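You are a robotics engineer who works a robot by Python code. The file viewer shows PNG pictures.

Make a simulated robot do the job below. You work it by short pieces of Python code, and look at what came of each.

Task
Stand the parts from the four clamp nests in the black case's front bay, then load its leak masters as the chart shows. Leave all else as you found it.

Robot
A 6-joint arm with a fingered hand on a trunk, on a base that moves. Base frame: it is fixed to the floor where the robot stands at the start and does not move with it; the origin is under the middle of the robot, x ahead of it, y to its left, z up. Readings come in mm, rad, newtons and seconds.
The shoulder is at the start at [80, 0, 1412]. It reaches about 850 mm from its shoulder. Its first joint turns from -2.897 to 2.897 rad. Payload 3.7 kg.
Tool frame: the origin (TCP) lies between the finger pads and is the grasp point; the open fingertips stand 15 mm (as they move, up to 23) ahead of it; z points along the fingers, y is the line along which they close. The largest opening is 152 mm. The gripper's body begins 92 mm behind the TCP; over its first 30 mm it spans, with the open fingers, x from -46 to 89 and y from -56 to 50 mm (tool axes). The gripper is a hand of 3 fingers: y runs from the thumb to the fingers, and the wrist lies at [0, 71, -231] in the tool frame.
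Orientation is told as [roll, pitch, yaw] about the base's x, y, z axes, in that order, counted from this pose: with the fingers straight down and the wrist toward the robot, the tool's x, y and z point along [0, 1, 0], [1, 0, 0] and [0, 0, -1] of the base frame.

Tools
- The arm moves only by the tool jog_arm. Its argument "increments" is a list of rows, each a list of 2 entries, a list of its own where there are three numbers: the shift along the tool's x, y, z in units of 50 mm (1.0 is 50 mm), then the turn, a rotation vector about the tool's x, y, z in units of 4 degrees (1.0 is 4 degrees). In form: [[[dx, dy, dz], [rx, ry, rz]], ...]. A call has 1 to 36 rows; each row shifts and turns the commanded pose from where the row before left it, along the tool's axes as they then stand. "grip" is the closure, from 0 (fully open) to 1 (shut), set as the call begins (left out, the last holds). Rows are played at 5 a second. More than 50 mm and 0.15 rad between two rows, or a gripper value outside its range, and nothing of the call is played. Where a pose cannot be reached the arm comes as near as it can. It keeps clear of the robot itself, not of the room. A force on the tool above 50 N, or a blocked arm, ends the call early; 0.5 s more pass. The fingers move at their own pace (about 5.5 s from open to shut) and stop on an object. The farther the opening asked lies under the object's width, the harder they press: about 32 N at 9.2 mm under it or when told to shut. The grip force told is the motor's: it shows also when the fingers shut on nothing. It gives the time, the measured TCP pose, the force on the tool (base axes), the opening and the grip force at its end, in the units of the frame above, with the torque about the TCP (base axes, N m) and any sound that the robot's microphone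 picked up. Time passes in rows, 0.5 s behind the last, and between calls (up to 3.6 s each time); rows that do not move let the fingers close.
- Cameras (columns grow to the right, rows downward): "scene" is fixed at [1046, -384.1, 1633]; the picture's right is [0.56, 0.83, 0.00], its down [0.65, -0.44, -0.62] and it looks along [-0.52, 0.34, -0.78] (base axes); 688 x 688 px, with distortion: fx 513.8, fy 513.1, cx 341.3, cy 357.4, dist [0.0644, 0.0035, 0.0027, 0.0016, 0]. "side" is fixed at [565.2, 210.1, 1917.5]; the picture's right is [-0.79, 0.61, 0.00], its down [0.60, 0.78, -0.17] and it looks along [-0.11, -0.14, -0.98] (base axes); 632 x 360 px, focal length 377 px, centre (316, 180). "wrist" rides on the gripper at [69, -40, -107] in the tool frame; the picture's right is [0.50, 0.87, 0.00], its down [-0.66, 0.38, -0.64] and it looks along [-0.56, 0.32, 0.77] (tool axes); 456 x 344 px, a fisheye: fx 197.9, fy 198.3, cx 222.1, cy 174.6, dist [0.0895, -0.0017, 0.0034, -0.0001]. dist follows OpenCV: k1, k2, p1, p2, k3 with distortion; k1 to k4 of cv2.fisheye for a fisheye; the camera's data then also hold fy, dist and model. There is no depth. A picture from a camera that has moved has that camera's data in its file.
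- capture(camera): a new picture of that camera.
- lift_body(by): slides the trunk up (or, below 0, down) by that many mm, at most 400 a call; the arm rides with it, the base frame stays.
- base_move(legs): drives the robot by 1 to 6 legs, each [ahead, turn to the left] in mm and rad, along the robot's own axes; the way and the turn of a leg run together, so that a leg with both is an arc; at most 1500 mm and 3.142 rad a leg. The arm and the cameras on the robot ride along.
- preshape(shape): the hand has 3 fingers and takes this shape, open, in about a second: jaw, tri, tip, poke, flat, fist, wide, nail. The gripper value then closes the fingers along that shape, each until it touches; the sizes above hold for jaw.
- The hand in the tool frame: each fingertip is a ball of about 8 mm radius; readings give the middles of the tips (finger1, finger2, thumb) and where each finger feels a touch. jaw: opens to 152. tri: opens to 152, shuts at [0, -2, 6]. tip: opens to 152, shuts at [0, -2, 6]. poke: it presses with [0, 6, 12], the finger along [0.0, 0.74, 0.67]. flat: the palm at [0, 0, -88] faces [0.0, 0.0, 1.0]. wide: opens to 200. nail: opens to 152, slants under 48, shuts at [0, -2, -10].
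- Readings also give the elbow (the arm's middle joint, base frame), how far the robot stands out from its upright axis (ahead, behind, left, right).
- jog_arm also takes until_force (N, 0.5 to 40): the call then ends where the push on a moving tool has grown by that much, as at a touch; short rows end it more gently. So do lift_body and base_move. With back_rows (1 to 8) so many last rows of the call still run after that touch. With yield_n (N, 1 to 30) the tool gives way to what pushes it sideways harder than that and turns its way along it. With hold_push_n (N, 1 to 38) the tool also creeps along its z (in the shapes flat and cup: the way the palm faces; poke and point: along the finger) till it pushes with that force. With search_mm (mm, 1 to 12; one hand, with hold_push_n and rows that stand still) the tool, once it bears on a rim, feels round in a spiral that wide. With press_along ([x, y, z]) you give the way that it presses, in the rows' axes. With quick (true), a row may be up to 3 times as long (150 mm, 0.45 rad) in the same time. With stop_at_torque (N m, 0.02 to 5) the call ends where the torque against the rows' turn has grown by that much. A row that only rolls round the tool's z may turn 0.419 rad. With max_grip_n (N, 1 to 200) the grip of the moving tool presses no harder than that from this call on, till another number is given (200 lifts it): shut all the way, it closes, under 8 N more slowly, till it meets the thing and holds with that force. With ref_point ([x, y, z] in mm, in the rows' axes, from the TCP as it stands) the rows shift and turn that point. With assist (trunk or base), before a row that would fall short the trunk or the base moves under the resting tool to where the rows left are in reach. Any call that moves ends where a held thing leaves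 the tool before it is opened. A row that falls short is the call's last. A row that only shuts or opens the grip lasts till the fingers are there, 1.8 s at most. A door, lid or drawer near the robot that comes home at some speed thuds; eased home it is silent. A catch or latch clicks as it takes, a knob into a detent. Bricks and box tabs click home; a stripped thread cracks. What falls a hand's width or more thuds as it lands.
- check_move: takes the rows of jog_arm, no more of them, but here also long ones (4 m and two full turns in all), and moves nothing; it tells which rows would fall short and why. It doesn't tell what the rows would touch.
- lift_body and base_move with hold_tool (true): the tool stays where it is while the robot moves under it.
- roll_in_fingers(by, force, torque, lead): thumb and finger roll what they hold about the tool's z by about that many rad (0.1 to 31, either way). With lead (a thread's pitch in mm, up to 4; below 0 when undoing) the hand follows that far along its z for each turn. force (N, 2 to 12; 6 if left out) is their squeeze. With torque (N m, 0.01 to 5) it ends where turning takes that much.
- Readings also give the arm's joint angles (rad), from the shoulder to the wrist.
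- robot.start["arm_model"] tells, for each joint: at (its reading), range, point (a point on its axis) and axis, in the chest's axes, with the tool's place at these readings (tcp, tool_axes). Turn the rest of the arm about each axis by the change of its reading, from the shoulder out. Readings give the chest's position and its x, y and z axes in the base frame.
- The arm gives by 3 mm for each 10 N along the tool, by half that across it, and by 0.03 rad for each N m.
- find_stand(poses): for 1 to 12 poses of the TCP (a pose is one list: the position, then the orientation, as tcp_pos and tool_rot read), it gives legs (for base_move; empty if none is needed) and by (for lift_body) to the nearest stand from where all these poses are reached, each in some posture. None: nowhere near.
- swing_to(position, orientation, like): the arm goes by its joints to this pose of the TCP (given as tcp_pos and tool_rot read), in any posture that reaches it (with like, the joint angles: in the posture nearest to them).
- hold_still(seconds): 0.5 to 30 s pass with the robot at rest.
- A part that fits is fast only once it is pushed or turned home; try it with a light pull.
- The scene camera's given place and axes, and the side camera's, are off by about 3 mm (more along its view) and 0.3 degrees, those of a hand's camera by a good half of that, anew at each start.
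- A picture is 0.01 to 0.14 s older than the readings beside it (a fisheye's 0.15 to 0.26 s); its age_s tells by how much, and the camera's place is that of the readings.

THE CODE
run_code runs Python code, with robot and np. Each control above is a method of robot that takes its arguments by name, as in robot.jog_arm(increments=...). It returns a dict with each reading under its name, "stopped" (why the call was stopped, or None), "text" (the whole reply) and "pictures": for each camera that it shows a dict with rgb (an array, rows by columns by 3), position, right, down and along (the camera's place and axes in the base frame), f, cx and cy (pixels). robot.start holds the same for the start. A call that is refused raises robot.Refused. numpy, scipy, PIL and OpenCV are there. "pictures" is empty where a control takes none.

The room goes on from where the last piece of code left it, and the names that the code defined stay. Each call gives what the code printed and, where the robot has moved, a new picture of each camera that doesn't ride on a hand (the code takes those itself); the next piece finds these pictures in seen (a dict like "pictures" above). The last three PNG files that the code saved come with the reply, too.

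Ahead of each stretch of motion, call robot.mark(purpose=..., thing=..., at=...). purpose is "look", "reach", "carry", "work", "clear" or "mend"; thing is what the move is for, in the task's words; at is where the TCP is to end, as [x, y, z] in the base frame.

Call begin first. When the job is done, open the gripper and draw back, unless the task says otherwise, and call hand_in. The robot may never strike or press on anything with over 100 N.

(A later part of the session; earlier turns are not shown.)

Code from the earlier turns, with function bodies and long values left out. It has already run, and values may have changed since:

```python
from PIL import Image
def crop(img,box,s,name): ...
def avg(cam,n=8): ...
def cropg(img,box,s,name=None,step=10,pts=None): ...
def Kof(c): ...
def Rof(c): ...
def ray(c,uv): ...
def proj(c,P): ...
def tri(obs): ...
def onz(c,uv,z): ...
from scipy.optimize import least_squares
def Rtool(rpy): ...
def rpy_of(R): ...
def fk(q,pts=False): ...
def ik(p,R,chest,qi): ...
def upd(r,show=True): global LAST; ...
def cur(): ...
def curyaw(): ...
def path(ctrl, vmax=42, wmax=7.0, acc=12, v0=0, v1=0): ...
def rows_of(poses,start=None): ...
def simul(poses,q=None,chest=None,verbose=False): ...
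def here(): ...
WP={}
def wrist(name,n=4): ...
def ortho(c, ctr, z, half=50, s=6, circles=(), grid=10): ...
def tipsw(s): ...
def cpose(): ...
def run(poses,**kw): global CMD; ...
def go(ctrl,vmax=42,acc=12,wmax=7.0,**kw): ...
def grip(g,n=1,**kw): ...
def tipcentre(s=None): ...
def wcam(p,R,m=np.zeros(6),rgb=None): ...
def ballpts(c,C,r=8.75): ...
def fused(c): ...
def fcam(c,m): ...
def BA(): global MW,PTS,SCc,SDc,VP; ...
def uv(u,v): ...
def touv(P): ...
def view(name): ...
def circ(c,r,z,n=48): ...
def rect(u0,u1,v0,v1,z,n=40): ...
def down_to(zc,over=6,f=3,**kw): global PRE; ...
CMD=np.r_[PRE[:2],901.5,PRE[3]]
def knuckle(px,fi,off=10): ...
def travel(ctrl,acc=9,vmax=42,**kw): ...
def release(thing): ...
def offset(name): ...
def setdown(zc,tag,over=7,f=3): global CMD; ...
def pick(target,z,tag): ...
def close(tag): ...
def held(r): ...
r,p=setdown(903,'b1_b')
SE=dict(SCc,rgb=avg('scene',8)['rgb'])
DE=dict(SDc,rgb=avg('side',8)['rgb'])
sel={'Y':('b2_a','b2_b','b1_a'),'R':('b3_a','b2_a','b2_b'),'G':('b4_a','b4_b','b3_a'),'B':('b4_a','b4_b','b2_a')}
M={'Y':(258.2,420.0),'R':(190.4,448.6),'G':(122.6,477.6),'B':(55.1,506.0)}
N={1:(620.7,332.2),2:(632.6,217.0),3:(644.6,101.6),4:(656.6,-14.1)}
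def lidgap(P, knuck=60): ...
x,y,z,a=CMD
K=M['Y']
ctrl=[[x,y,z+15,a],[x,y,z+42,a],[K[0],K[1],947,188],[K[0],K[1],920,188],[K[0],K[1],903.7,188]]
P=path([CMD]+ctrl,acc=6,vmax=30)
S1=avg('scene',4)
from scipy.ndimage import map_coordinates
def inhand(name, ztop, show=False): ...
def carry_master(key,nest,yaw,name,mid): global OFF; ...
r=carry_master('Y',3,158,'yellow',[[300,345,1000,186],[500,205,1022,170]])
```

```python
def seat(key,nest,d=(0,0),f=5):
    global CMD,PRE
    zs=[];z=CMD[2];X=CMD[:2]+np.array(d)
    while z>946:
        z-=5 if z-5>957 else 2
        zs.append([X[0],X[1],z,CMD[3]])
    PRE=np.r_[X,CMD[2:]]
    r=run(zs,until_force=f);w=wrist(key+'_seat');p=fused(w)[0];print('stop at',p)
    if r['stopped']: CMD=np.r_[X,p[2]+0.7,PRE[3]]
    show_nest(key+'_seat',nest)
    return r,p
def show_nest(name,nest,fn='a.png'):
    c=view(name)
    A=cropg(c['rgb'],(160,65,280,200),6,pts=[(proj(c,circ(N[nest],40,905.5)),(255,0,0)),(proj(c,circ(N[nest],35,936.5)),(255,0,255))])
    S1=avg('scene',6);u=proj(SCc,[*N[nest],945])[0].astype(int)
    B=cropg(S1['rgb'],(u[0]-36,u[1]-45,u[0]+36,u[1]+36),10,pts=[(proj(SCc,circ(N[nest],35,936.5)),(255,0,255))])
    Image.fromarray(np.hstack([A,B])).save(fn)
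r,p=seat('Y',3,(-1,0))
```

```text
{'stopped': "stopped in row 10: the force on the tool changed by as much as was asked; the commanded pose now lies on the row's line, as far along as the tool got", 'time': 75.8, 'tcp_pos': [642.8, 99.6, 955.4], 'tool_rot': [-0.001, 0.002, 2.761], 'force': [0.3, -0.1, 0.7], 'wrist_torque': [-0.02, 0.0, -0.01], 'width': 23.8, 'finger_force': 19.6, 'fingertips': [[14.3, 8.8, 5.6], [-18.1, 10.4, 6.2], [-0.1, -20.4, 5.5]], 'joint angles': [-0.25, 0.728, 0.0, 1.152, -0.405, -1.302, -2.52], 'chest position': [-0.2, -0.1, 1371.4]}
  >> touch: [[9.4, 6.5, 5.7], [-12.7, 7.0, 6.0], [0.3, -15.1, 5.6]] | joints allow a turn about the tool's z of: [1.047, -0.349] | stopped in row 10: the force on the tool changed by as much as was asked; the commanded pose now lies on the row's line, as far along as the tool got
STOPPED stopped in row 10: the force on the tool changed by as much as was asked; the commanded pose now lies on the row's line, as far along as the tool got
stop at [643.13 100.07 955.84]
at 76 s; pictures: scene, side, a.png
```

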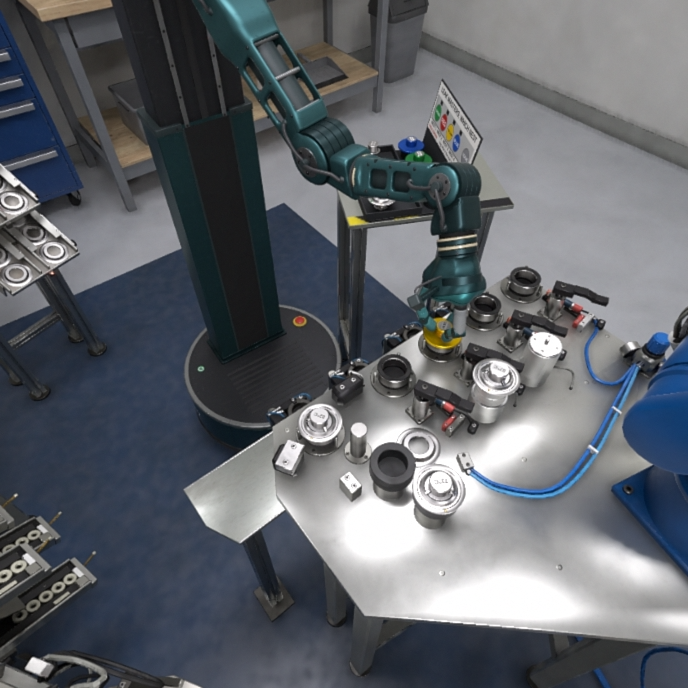

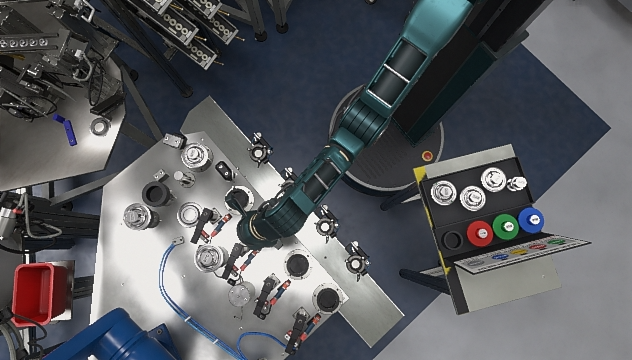

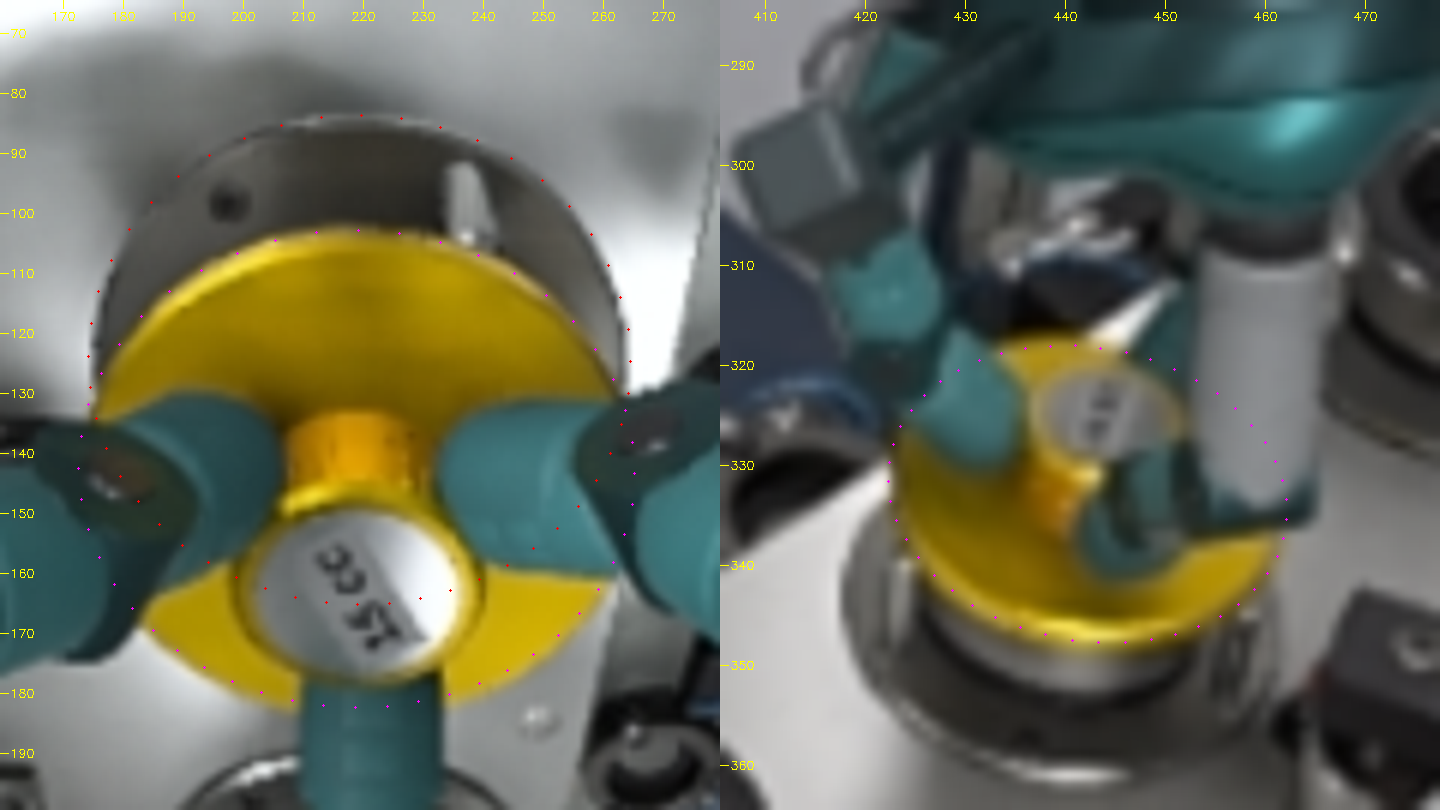

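```python
def fetch(key,name,mid,bias=(0.2,1.6)):
    x,y,z,a=CMD;K=np.array(M[key])+bias
    ctrl=[[x,y,z+15,a],[x,y,z+52,a]]+mid+[[K[0],K[1],955,188],[K[0],K[1],922,188],[K[0],K[1],903.7,188]]
    P=path([CMD]+ctrl,acc=7);g=lidgap(P);print('lid gap',g);assert g>7
    robot.mark(purpose='reach',thing=name+' leak master',at=[float(K[0]),float(K[1]),903])
    r=travel(ctrl,acc=7)
    if not r['stopped'] and np.linalg.norm(r['force'])<3: r=close(key)
    return r
r=release('yellow leak master');wrist('Y_rel');show_nest('Y_rel',3)
r=fetch('R','red',[[450,230,1005,175],[250,365,975,187]])
S1=avg('scene',4);cropg(S1['rgb'],(360,250,570,410),5,'b.png');
```

```text
{'stopped': None, 'time': 77.5, 'tcp_pos': [642.4, 99.3, 955.2], 'tool_rot': [0.001, 0.002, 2.761], 'force': [0.4, -0.6, 1.1], 'wrist_torque': [0.03, -0.04, -0.03], 'width': 47.1, 'finger_force': 0.0, 'fingertips': [[26.8, 16.1, 6.7], [-27.9, 16.0, 6.1], [-0.2, -32.3, 5.6]], 'joint angles': [-0.248, 0.726, 0.0, 1.152, -0.405, -1.304, -2.522], 'chest position': [-0.2, 0.1, 1371.5]}
  >> mean force: [0.0, 0.06, 0.66] | touch: [[24.5, 17.9, 16.1], -, -] | joints allow a turn about the tool's z of: [1.047, -0.349]
  meas-cmd [-0.44 -0.41 -1.34  1.    2.    0.19]
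lid gap 7.855240736836663
rows 22 maxerr 0.0 qmin [-1.48  0.33  0.    1.16 -0.7  -1.88 -2.64] qmax [-0.25  0.75  0.    2.01 -0.39 -1.32 -1.96] maxstep 0.13
{'stopped': None, 'time': 82.2, 'tcp_pos': [188.4, 450.6, 902.6], 'tool_rot': [-0.001, -0.005, -3.002], 'force': [0.6, 0.0, 3.3], 'wrist_torque': [-0.07, 0.01, 0.0], 'width': 47.0, 'finger_force': 0.0, 'fingertips': [[28.2, 16.3, 5.8], [-26.5, 15.3, 5.7], [-0.2, -32.3, 5.6]], 'joint angles': [-1.48, 0.459, 0.0, 1.442, -0.677, -1.682, -1.955], 'chest position': [-0.2, 0.9, 1371.9]}
  >> touch: [[28.4, 14.3, 16.1], [-27.2, 14.5, 15.8], -] | joints allow a turn about the tool's z of: [0.524, -1.047]
  meas-cmd [-2.2  0.4 -1.1 -1.  -5.  -0. ]
at 82 s; pictures: scene, side, a.png, b.png
```

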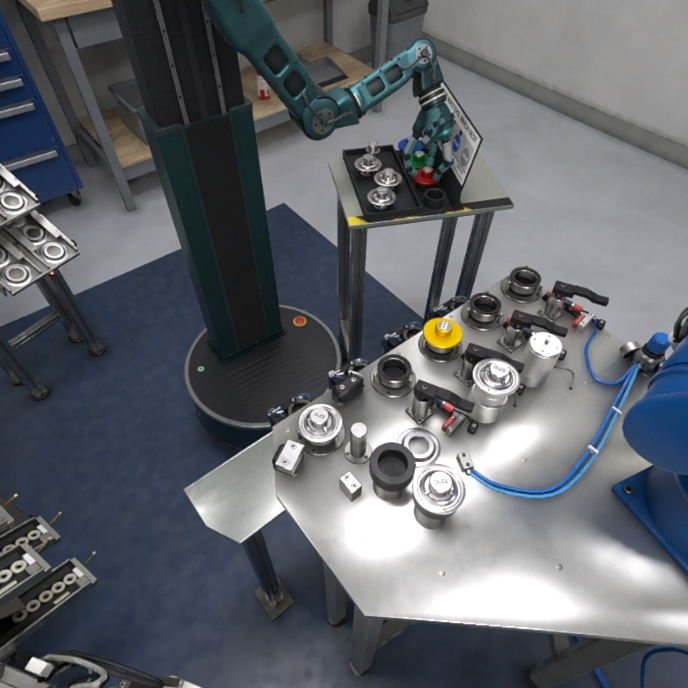

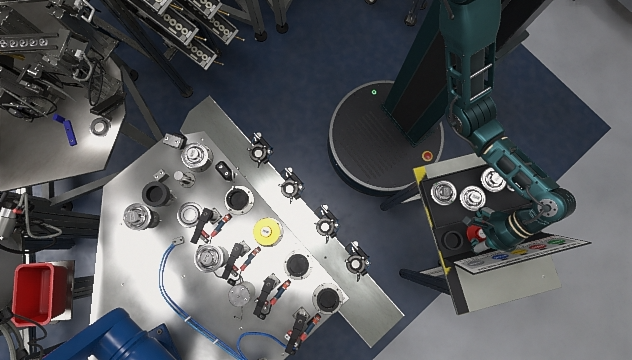

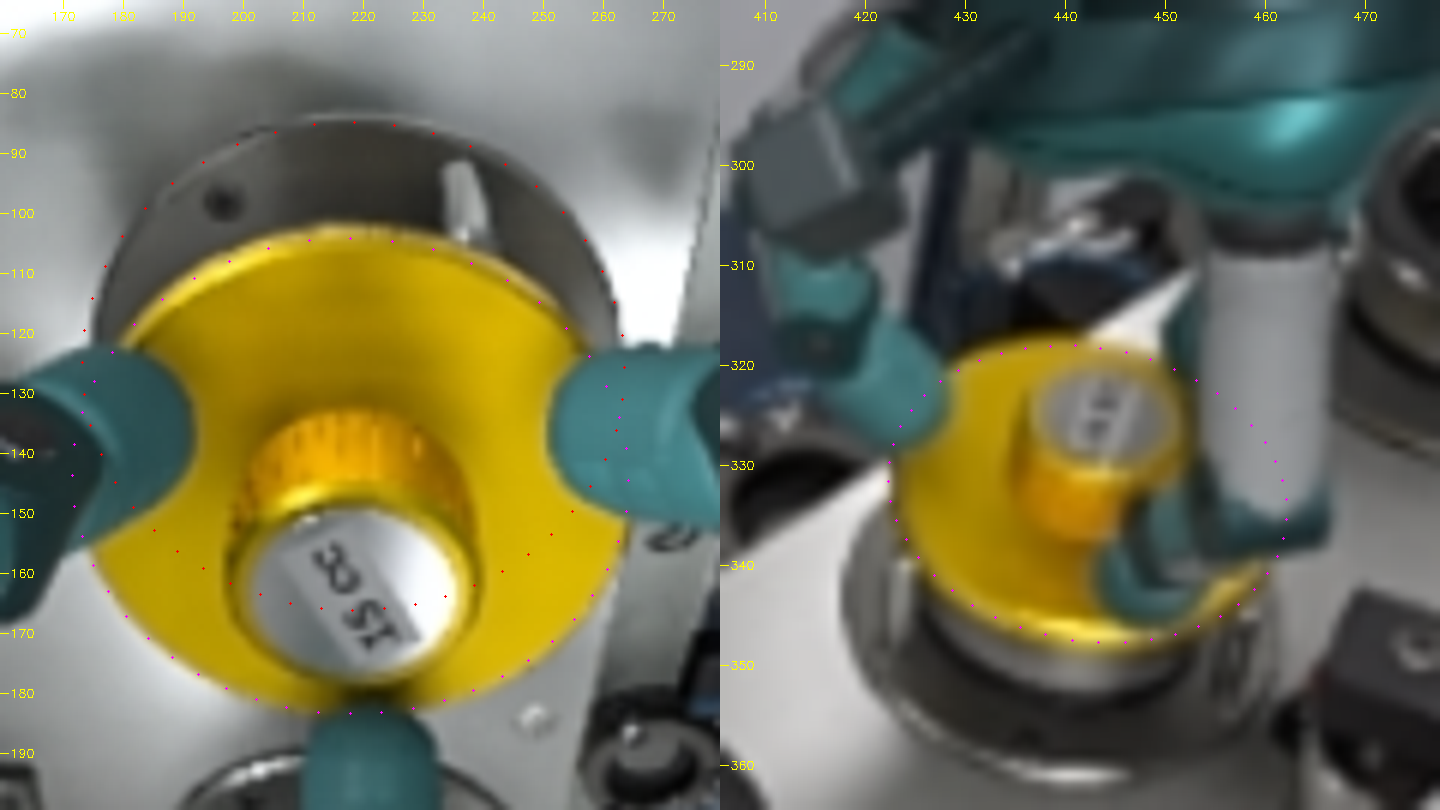

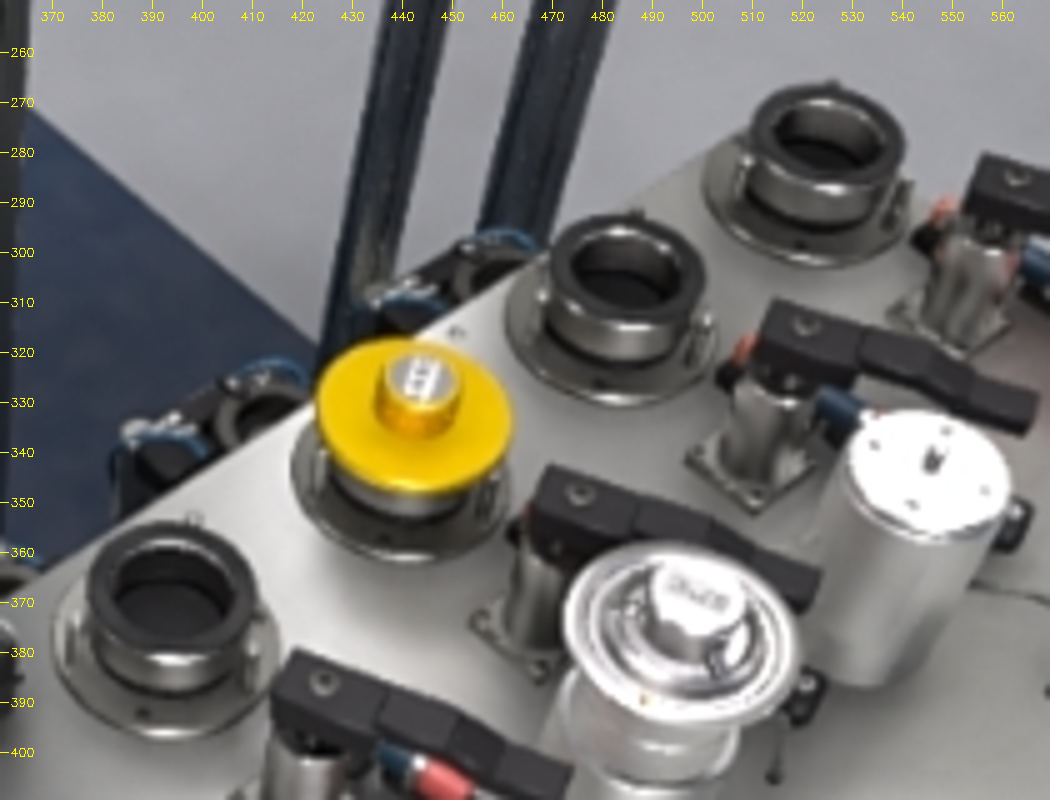

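```python
wrist('R_pre')
r=run([CMD+[1.2,-0.4,1.8,0]]*6,grip=1.0,max_grip_n=20)
wrist('R_grip');print(tipcentre(),fused(WP['R_grip'])[0])
Image.fromarray(np.hstack([cropg(WP['R'+k]['rgb'],(140,60,300,220),5) for k in('_pre','_grip')])).save('c.png')
if held(r):
    r=carry_master('R',2,174,'red',[[255,375,1000,188],[480,275,1020,180]])
```

```text
{'stopped': None, 'time': 83.8, 'tcp_pos': [190.8, 450.7, 903.3], 'tool_rot': [-0.001, -0.003, -3.004], 'force': [-0.1, -0.9, -0.2], 'wrist_torque': [0.01, 0.01, 0.06], 'width': 23.9, 'finger_force': 14.1, 'fingertips': [[17.6, 10.5, 6.0], [-17.2, 10.0, 6.3], [-0.2, -19.5, 5.2]], 'joint angles': [-1.477, 0.459, 0.0, 1.445, -0.675, -1.681, -1.96], 'chest position': [0.1, 1.2, 1371.8]}
  >> mean force: [-0.05, -0.04, 0.13] | touch: [[12.1, 7.3, 6.2], [-12.7, 6.9, 6.6], [-0.1, -13.9, 6.3]] | joints allow a turn about the tool's z of: [0.524, -1.047]
  meas-cmd [-1.    0.9  -2.2  -1.   -3.   -0.12]
[ 0.34  0.46 19.97] [190.18 450.05 903.37]
in hand [-0.3   0.67 11.63] 48
master was at [189.47 450.26 903.38]
lid gap 8.896866653498705
rows 20 maxerr 0.0 qmin [-1.48  0.41  0.    1.09 -0.7  -1.9  -2.66] qmax [-0.43  0.84  0.    1.94 -0.34 -1.3  -1.98] maxstep 0.14
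{'stopped': None, 'time': 88.3, 'tcp_pos': [634.1, 214.9, 985.7], 'tool_rot': [0.001, -0.001, 3.039], 'force': [0.0, -0.3, -0.7], 'wrist_torque': [-0.01, -0.02, 0.01], 'width': 24.3, 'finger_force': 20.2, 'fingertips': [[16.7, 9.7, 5.6], [-17.2, 10.0, 6.3], [0.5, -19.4, 6.0]], 'joint angles': [-0.431, 0.819, 0.0, 1.084, -0.347, -1.295, -2.621], 'chest position': [0.4, -0.7, 1372.0]}
  >> touch: [[12.5, 6.8, 5.7], [-12.1, 7.1, 5.8], [0.5, -13.9, 6.1]] | joints allow a turn about the tool's z of: [0.873, -0.349]
  meas-cmd [ 0.37 -1.73 -2.3   1.   -1.    0.12]
in hand [-0.71  0.59 11.93] 48
master at [632.62 215.5  985.76] nest (632.6, 217.0)
at 88 s; pictures: scene, side, c.png, a.png
```

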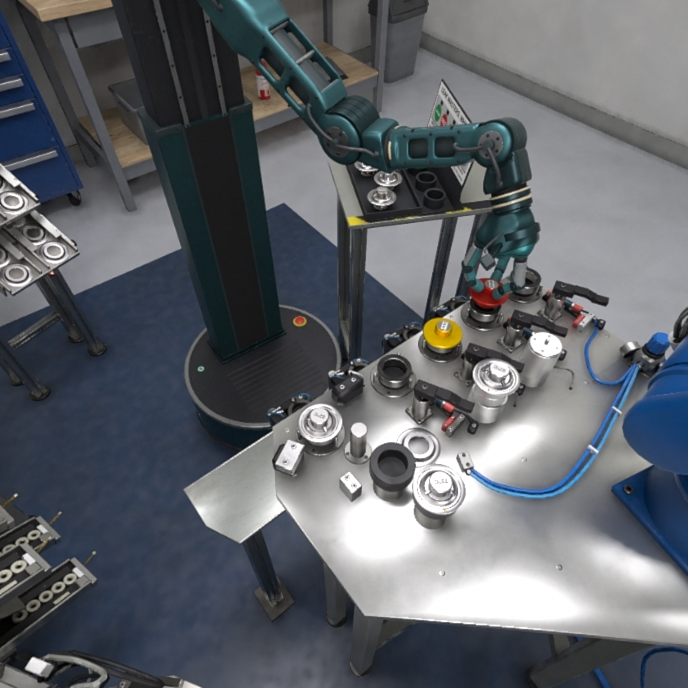

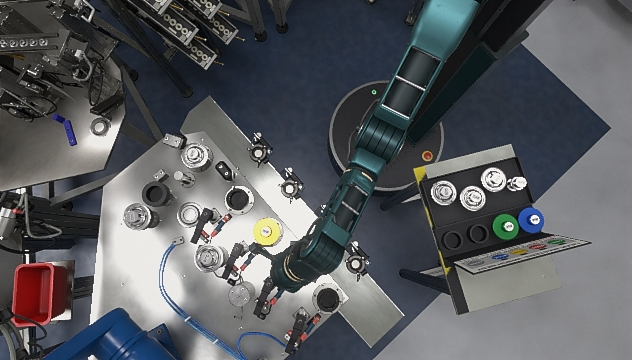

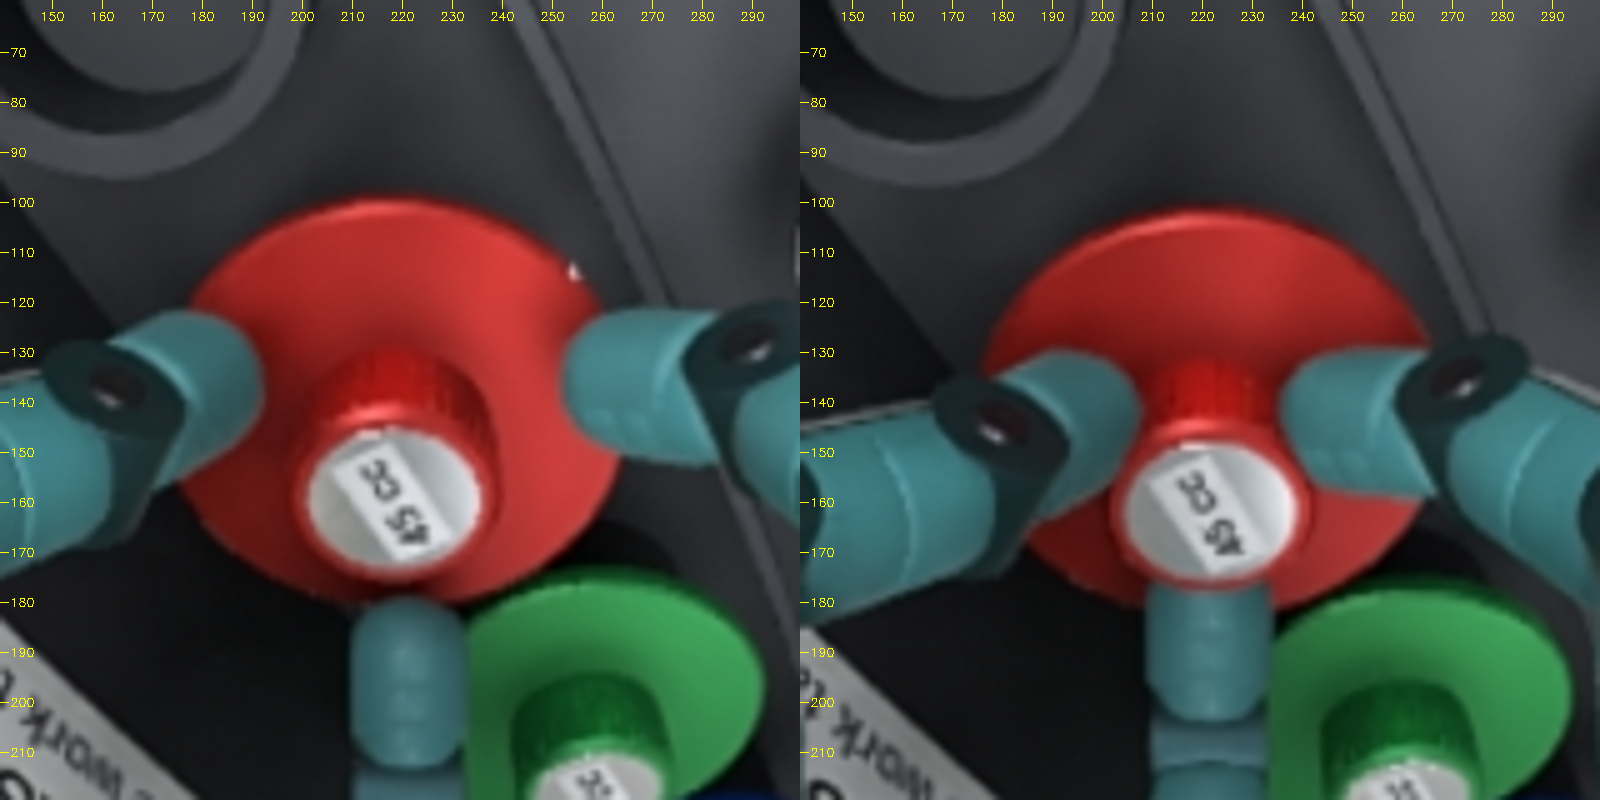

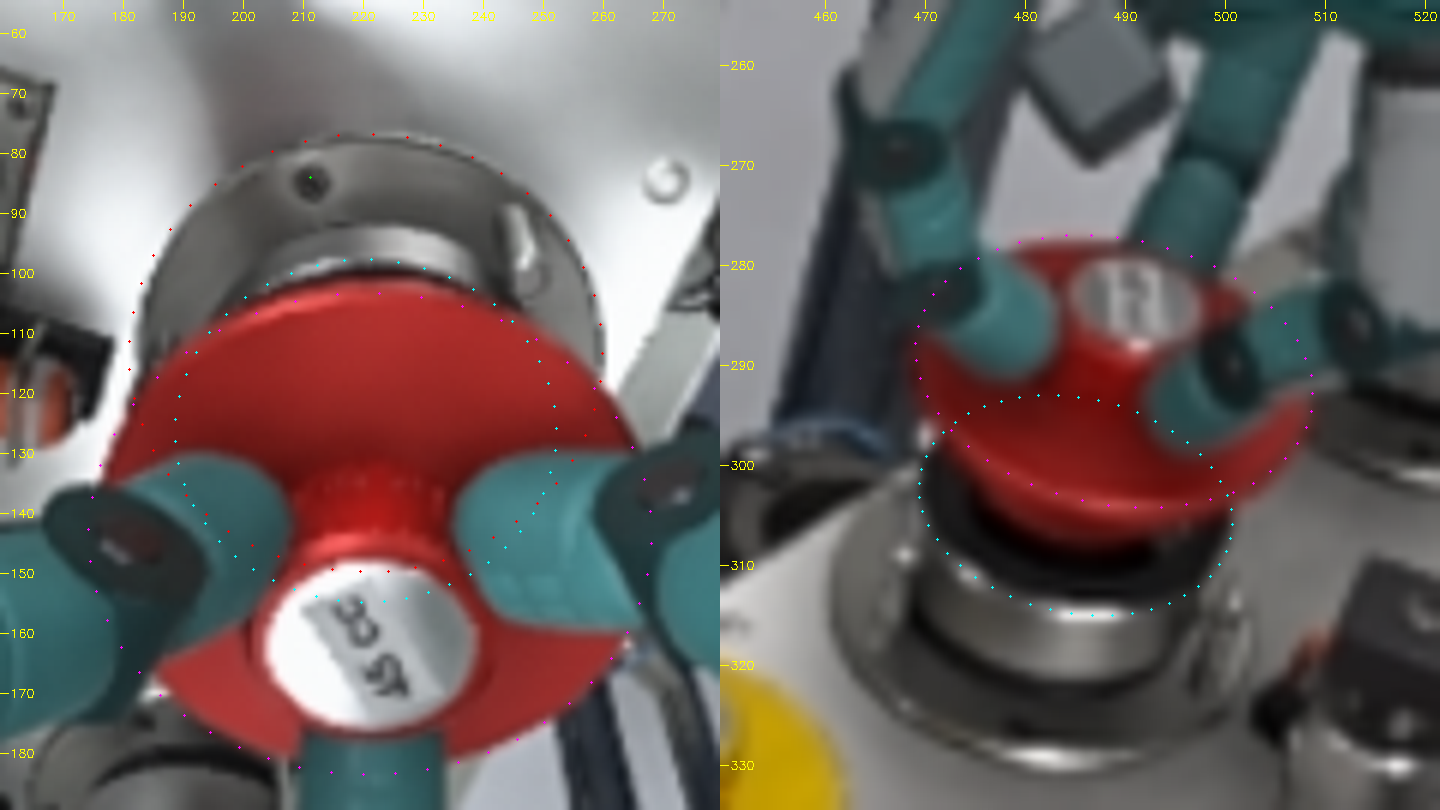

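```python
r,p=seat('R',2,(-0.4,0.9))
```

```text
{'stopped': "stopped in row 9: the force on the tool changed by as much as was asked; the commanded pose now lies on the row's line, as far along as the tool got", 'time': 90.7, 'tcp_pos': [632.2, 216.1, 955.2], 'tool_rot': [-0.001, 0.001, 3.039], 'force': [0.7, 0.0, 1.2], 'wrist_torque': [0.0, -0.03, 0.01], 'width': 24.3, 'finger_force': 19.6, 'fingertips': [[16.5, 10.1, 5.9], [-17.2, 10.0, 6.3], [0.5, -19.4, 6.0]], 'joint angles': [-0.435, 0.798, 0.0, 1.009, -0.36, -1.204, -2.581], 'chest position': [0.1, -0.3, 1372.4]}
  >> touch: [[12.6, 7.7, 5.4], [-11.7, 7.0, 6.0], [0.0, -14.2, 6.7]] | joints allow a turn about the tool's z of: [0.698, -0.349] | stopped in row 9: the force on the tool changed by as much as was asked; the commanded pose now lies on the row's line, as far along as the tool got
STOPPED stopped in row 9: the force on the tool changed by as much as was asked; the commanded pose now lies on the row's line, as far along as the tool got
stop at [631.74 216.58 955.3 ]
at 91 s; pictures: scene, side, a.png
```

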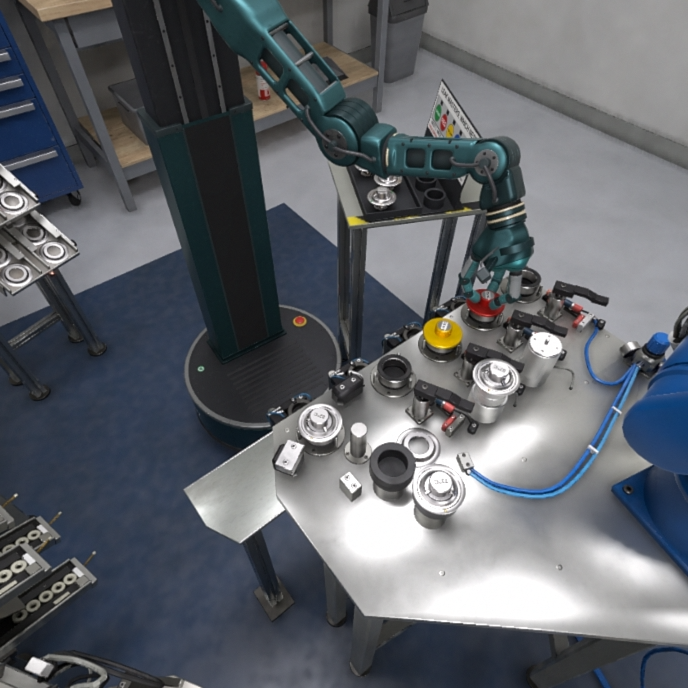

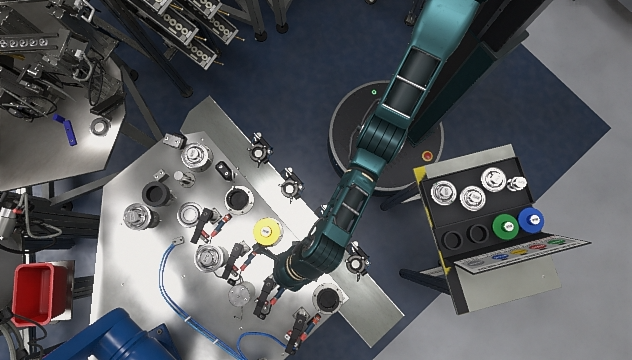

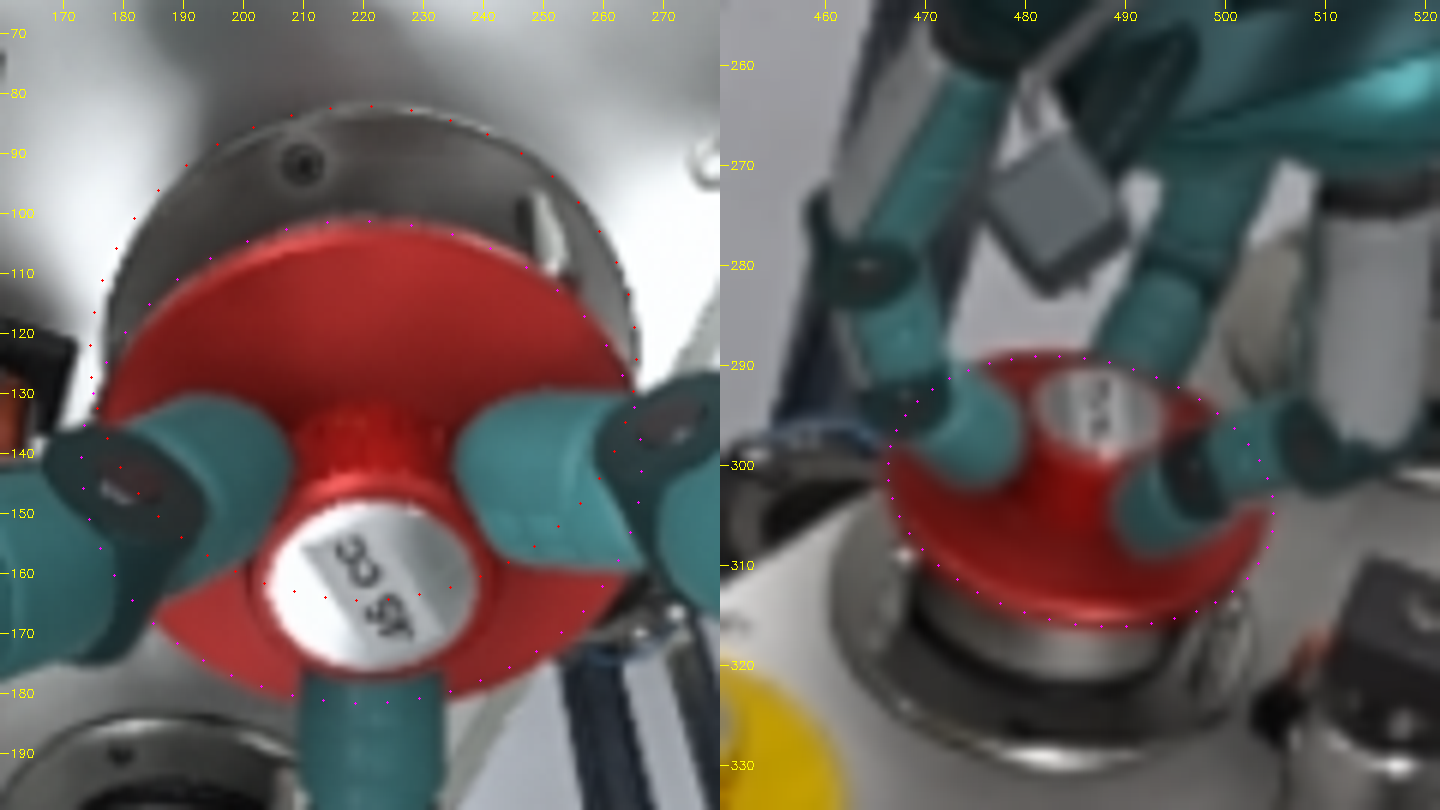

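```python
def fetch(key,name,mid,bias=(1.0,0.8),yaw=188):
    x,y,z,a=CMD;K=np.array(M[key])+bias
    ctrl=[[x,y,z+15,a],[x,y,z+52,a]]+mid+[[K[0],K[1],955,yaw],[K[0],K[1],924,yaw],[K[0],K[1],905.8,yaw]]
    P=path([CMD]+ctrl,acc=7);g=lidgap(P);print('lid gap',g);assert g>7
    robot.mark(purpose='reach',thing=name+' leak master',at=[float(K[0]),float(K[1]),905])
    r=travel(ctrl,acc=7)
    if not r['stopped'] and np.linalg.norm(r['force'])<3: r=close(key)
    return r
r=release('red leak master');wrist('R_rel');show_nest('R_rel',2,'b.png')
r=fetch('G','green',[[430,300,1000,183],[190,405,965,188]])
if held(r):
    r=carry_master('G',1,192,'green',[[200,405,975,191],[450,350,1015,192]])
```

```text
{'stopped': None, 'time': 92.6, 'tcp_pos': [631.7, 218.0, 955.5], 'tool_rot': [0.001, -0.002, 3.041], 'force': [-0.8, 0.8, 0.2], 'wrist_torque': [0.03, 0.0, -0.02], 'width': 48.8, 'finger_force': 0.1, 'fingertips': [[28.2, 15.7, 6.7], [-28.8, 16.4, 5.7], [-0.2, -32.0, 5.7]], 'joint angles': [-0.436, 0.803, 0.0, 1.0, -0.36, -1.203, -2.58], 'chest position': [0.2, -0.0, 1372.4]}
  >> mean force: [-0.03, 0.06, 1.22] | touch: [-, [-30.5, 13.1, 16.0], -] | joints allow a turn about the tool's z of: [0.698, -0.349]
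  meas-cmd [-1.63  0.47 -0.5   1.   -2.    0.24]
lid gap 8.472890420643864
rows 22 maxerr 0.0 qmin [-1.63  0.38  0.    1.01 -0.73 -1.89 -2.64] qmax [-0.44  0.82  0.    1.9  -0.35 -1.21 -1.81] maxstep 0.14
{'stopped': None, 'time': 97.4, 'tcp_pos': [122.1, 478.9, 905.5], 'tool_rot': [0.002, 0.001, -3.005], 'force': [0.7, 0.6, -0.2], 'wrist_torque': [0.0, -0.01, -0.01], 'width': 48.1, 'finger_force': 0.1, 'fingertips': [[28.2, 15.7, 6.7], [-27.8, 16.4, 6.0], [-0.2, -32.0, 5.7]], 'joint angles': [-1.632, 0.548, 0.0, 1.297, -0.707, -1.731, -1.806], 'chest position': [0.3, 0.2, 1372.4]}
  >> joints allow a turn about the tool's z of: [0.524, -1.222]
  meas-cmd [-1.5   0.5  -0.3   2.    1.   -0.17]
{'stopped': None, 'time': 99.2, 'tcp_pos': [122.3, 479.0, 905.4], 'tool_rot': [0.0, 0.001, -3.005], 'force': [0.3, -0.2, 0.1], 'wrist_torque': [-0.02, -0.05, 0.02], 'width': 27.9, 'finger_force': 20.1, 'fingertips': [[17.3, 10.6, 5.0], [-14.9, 8.7, 4.6], [-0.1, -19.7, 4.7]], 'joint angles': [-1.632, 0.548, 0.0, 1.297, -0.707, -1.73, -1.806], 'chest position': [0.3, 0.1, 1372.4]}
  >> mean force: [0.03, -0.07, 0.08] | touch: [[11.8, 7.0, 4.6], [-12.1, 5.6, 4.4], [0.3, -14.3, 5.2]] | joints allow a turn about the tool's z of: [0.524, -1.222]
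  meas-cmd [-1.3   0.6  -0.4   0.    1.   -0.17]
[ 1.81 -0.65 19.15] [121.19 478.33 905.86] [121.29 478.47 905.79]
in hand [-0.29 -0.1  12.03] 48
master was at [121.36 478.78 905.79]
lid gap 9.214250221633392
rows 21 maxerr 0.0 qmin [-1.63  0.42  0.    0.73 -0.73 -1.88 -2.74] qmax [-0.59  0.99  0.    1.84 -0.26 -1.08 -1.82] maxstep 0.17
{'stopped': None, 'time': 103.9, 'tcp_pos': [621.4, 329.3, 987.1], 'tool_rot': [0.003, 0.001, -2.928], 'force': [-0.4, -0.5, -1.2], 'wrist_torque': [0.01, -0.03, 0.0], 'width': 27.7, 'finger_force': 20.0, 'fingertips': [[17.3, 10.6, 5.0], [-14.9, 8.7, 4.6], [-0.1, -19.7, 4.7]], 'joint angles': [-0.59, 0.981, 0.0, 0.747, -0.274, -1.08, -2.717], 'chest position': [0.4, 0.7, 1371.9]}
  >> touch: [[11.8, 7.2, 5.6], [-12.1, 5.9, 5.3], [0.2, -14.7, 4.6]] | joints allow a turn about the tool's z of: [0.349, -0.175]
  meas-cmd [ 0.24 -2.59 -0.9   3.    1.    0.24]
in hand [-0.41 -0.2  12.07] 48
master at [621.02 330.   986.82] nest (620.7, 332.2)
at 104 s; pictures: scene, side, b.png, c.png, a.png
```

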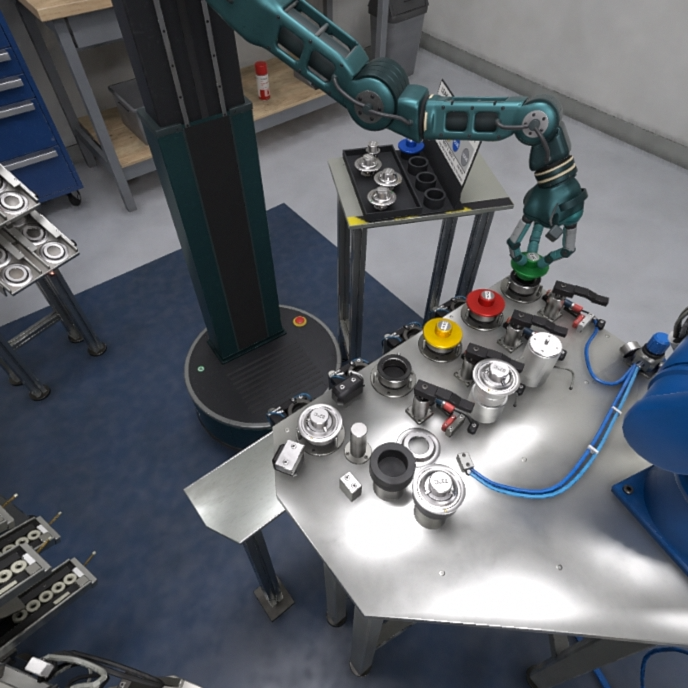

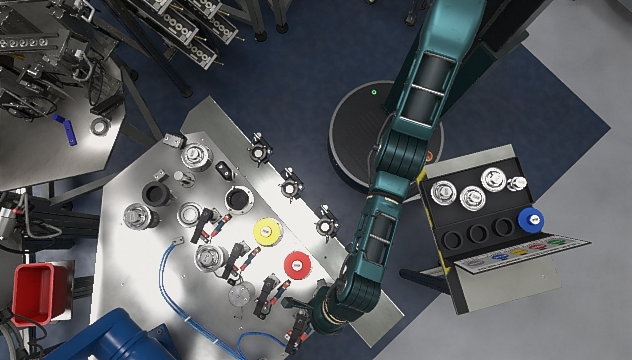

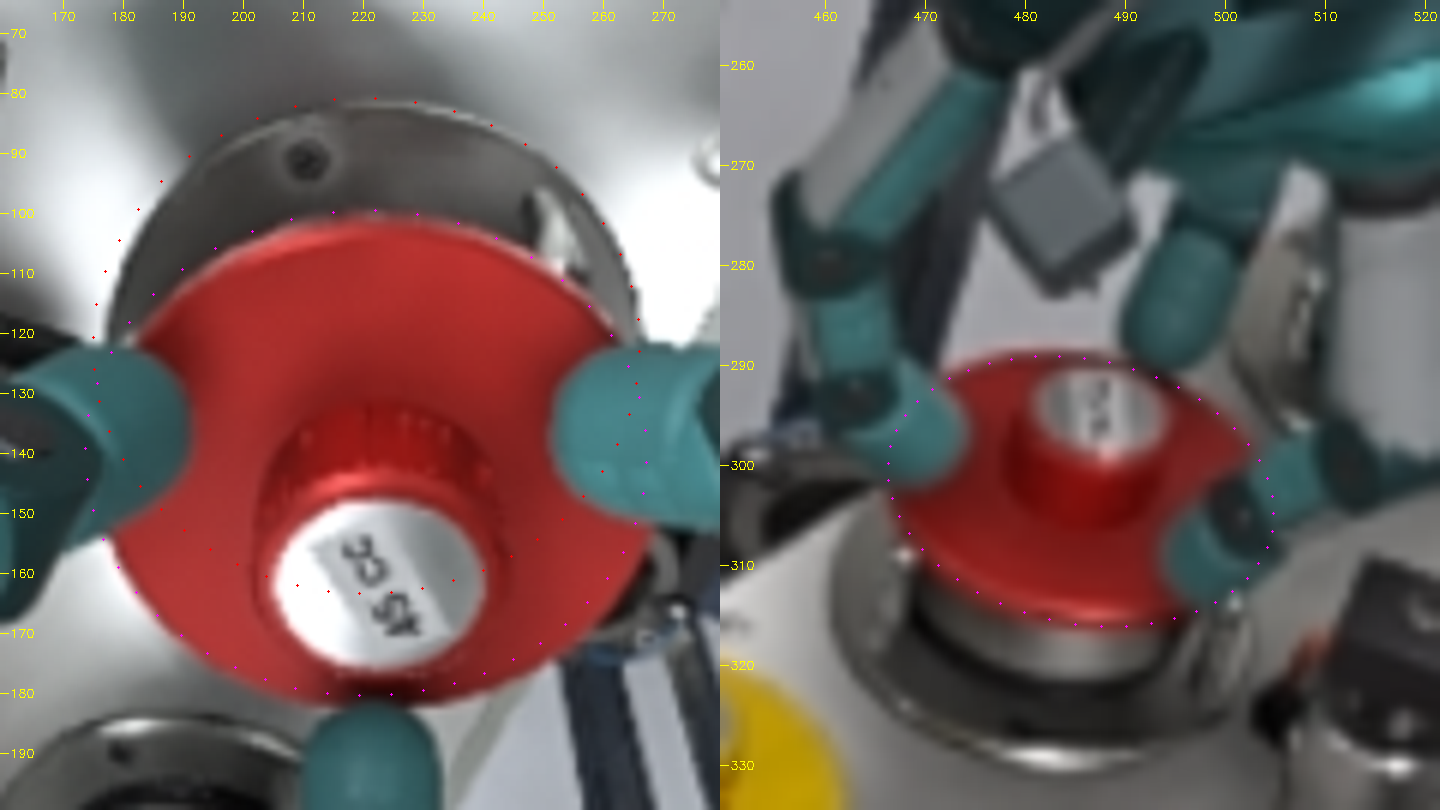

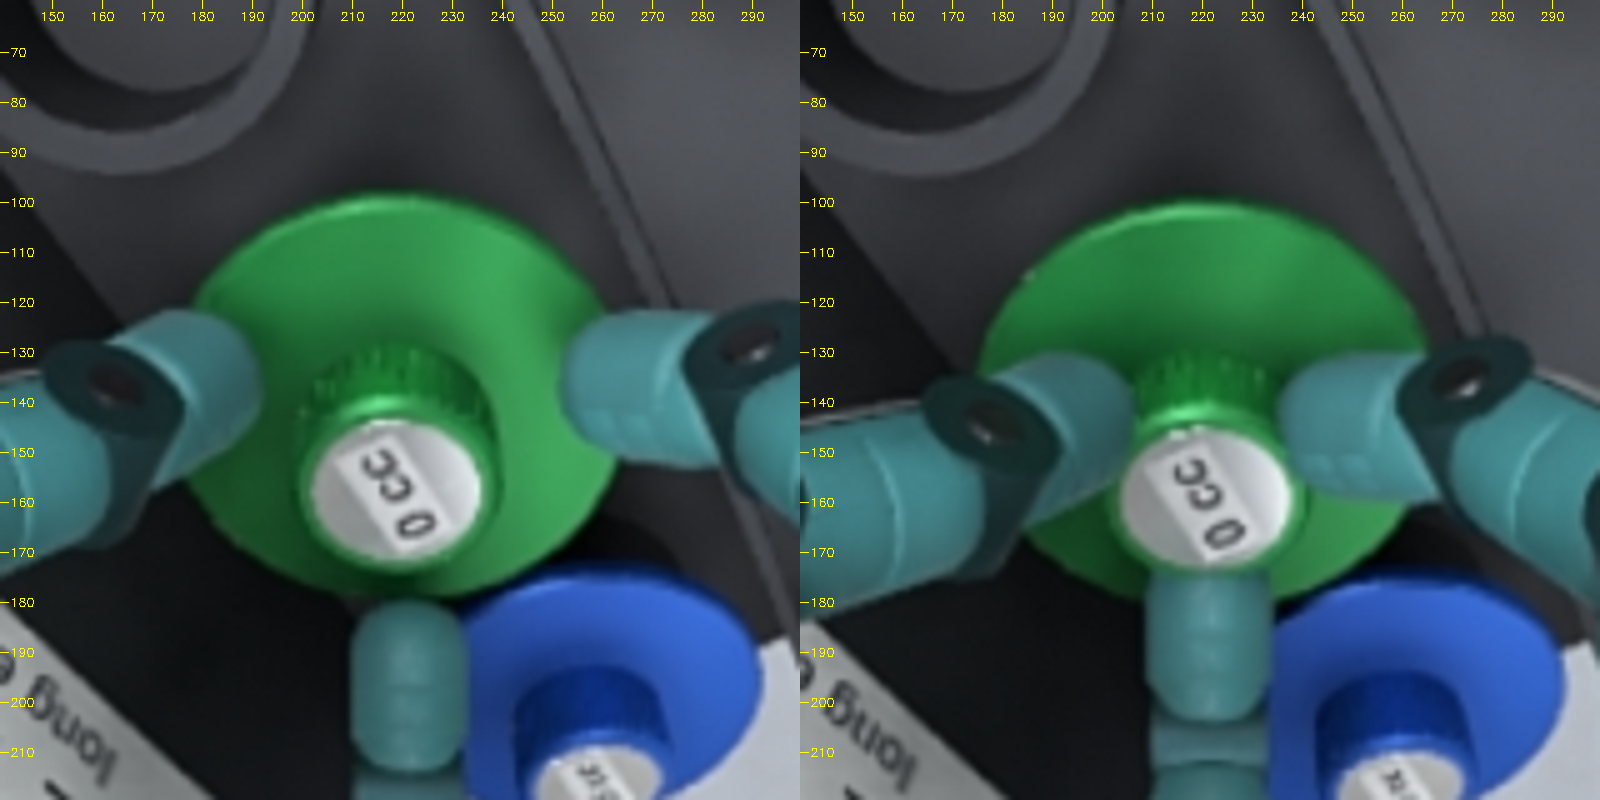

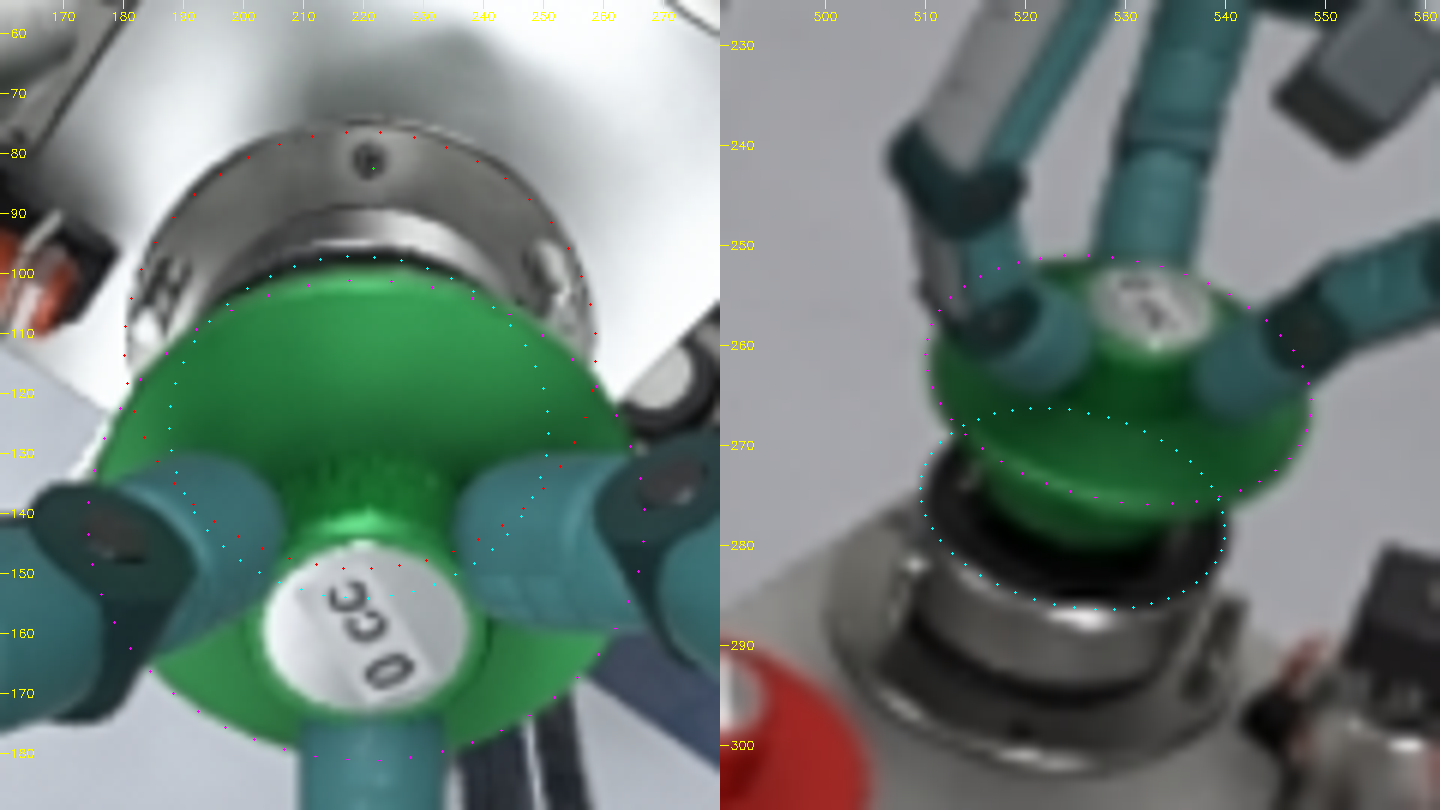

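```python
def seat(key,nest,d=(0,0),f=5):
    global CMD,PRE
    zc=fused(WP[key+'_grip'])[0][2]+52.2
    zs=[];z=CMD[2];X=CMD[:2]+np.array(d)
    while z>zc-8:
        z-=5 if z-5>zc+3 else 2
        zs.append([X[0],X[1],z,CMD[3]])
    PRE=np.r_[X,CMD[2:]]
    r=run(zs,until_force=f);w=wrist(key+'_seat');p=fused(w)[0];print('stop at',p,'expected z',zc)
    if r['stopped']: CMD=np.r_[X,p[2]+0.7,PRE[3]]
    show_nest(key+'_seat',nest)
    return r,p
r,p=seat('G',1,(0.8,0.8))
```

```text
{'stopped': "stopped in row 10: the force on the tool changed by as much as was asked; the commanded pose now lies on the row's line, as far along as the tool got", 'time': 106.4, 'tcp_pos': [621.4, 333.1, 958.0], 'tool_rot': [0.001, 0.003, -2.928], 'force': [0.5, -0.4, 0.2], 'wrist_torque': [0.01, 0.01, 0.0], 'width': 28.0, 'finger_force': 19.8, 'fingertips': [[17.3, 10.6, 5.0], [-14.9, 8.7, 4.6], [-0.1, -19.7, 4.7]], 'joint angles': [-0.593, 0.998, 0.0, 0.599, -0.298, -0.951, -2.669], 'chest position': [-0.2, 0.4, 1371.3]}
  >> touch: [[12.3, 7.5, 5.3], [-12.5, 6.1, 5.7], [-0.6, -14.2, 4.4]] | joints allow a turn about the tool's z of: [0.175, -0.175] | stopped in row 10: the force on the tool changed by as much as was asked; the commanded pose now lies on the row's line, as far along as the tool got
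STOPPED stopped in row 10: the force on the tool changed by as much as was asked; the commanded pose now lies on the row's line, as far along as the tool got
stop at [621.21 332.99 957.72] expected z 957.9858604121885
at 106 s; pictures: scene, side, a.png
```

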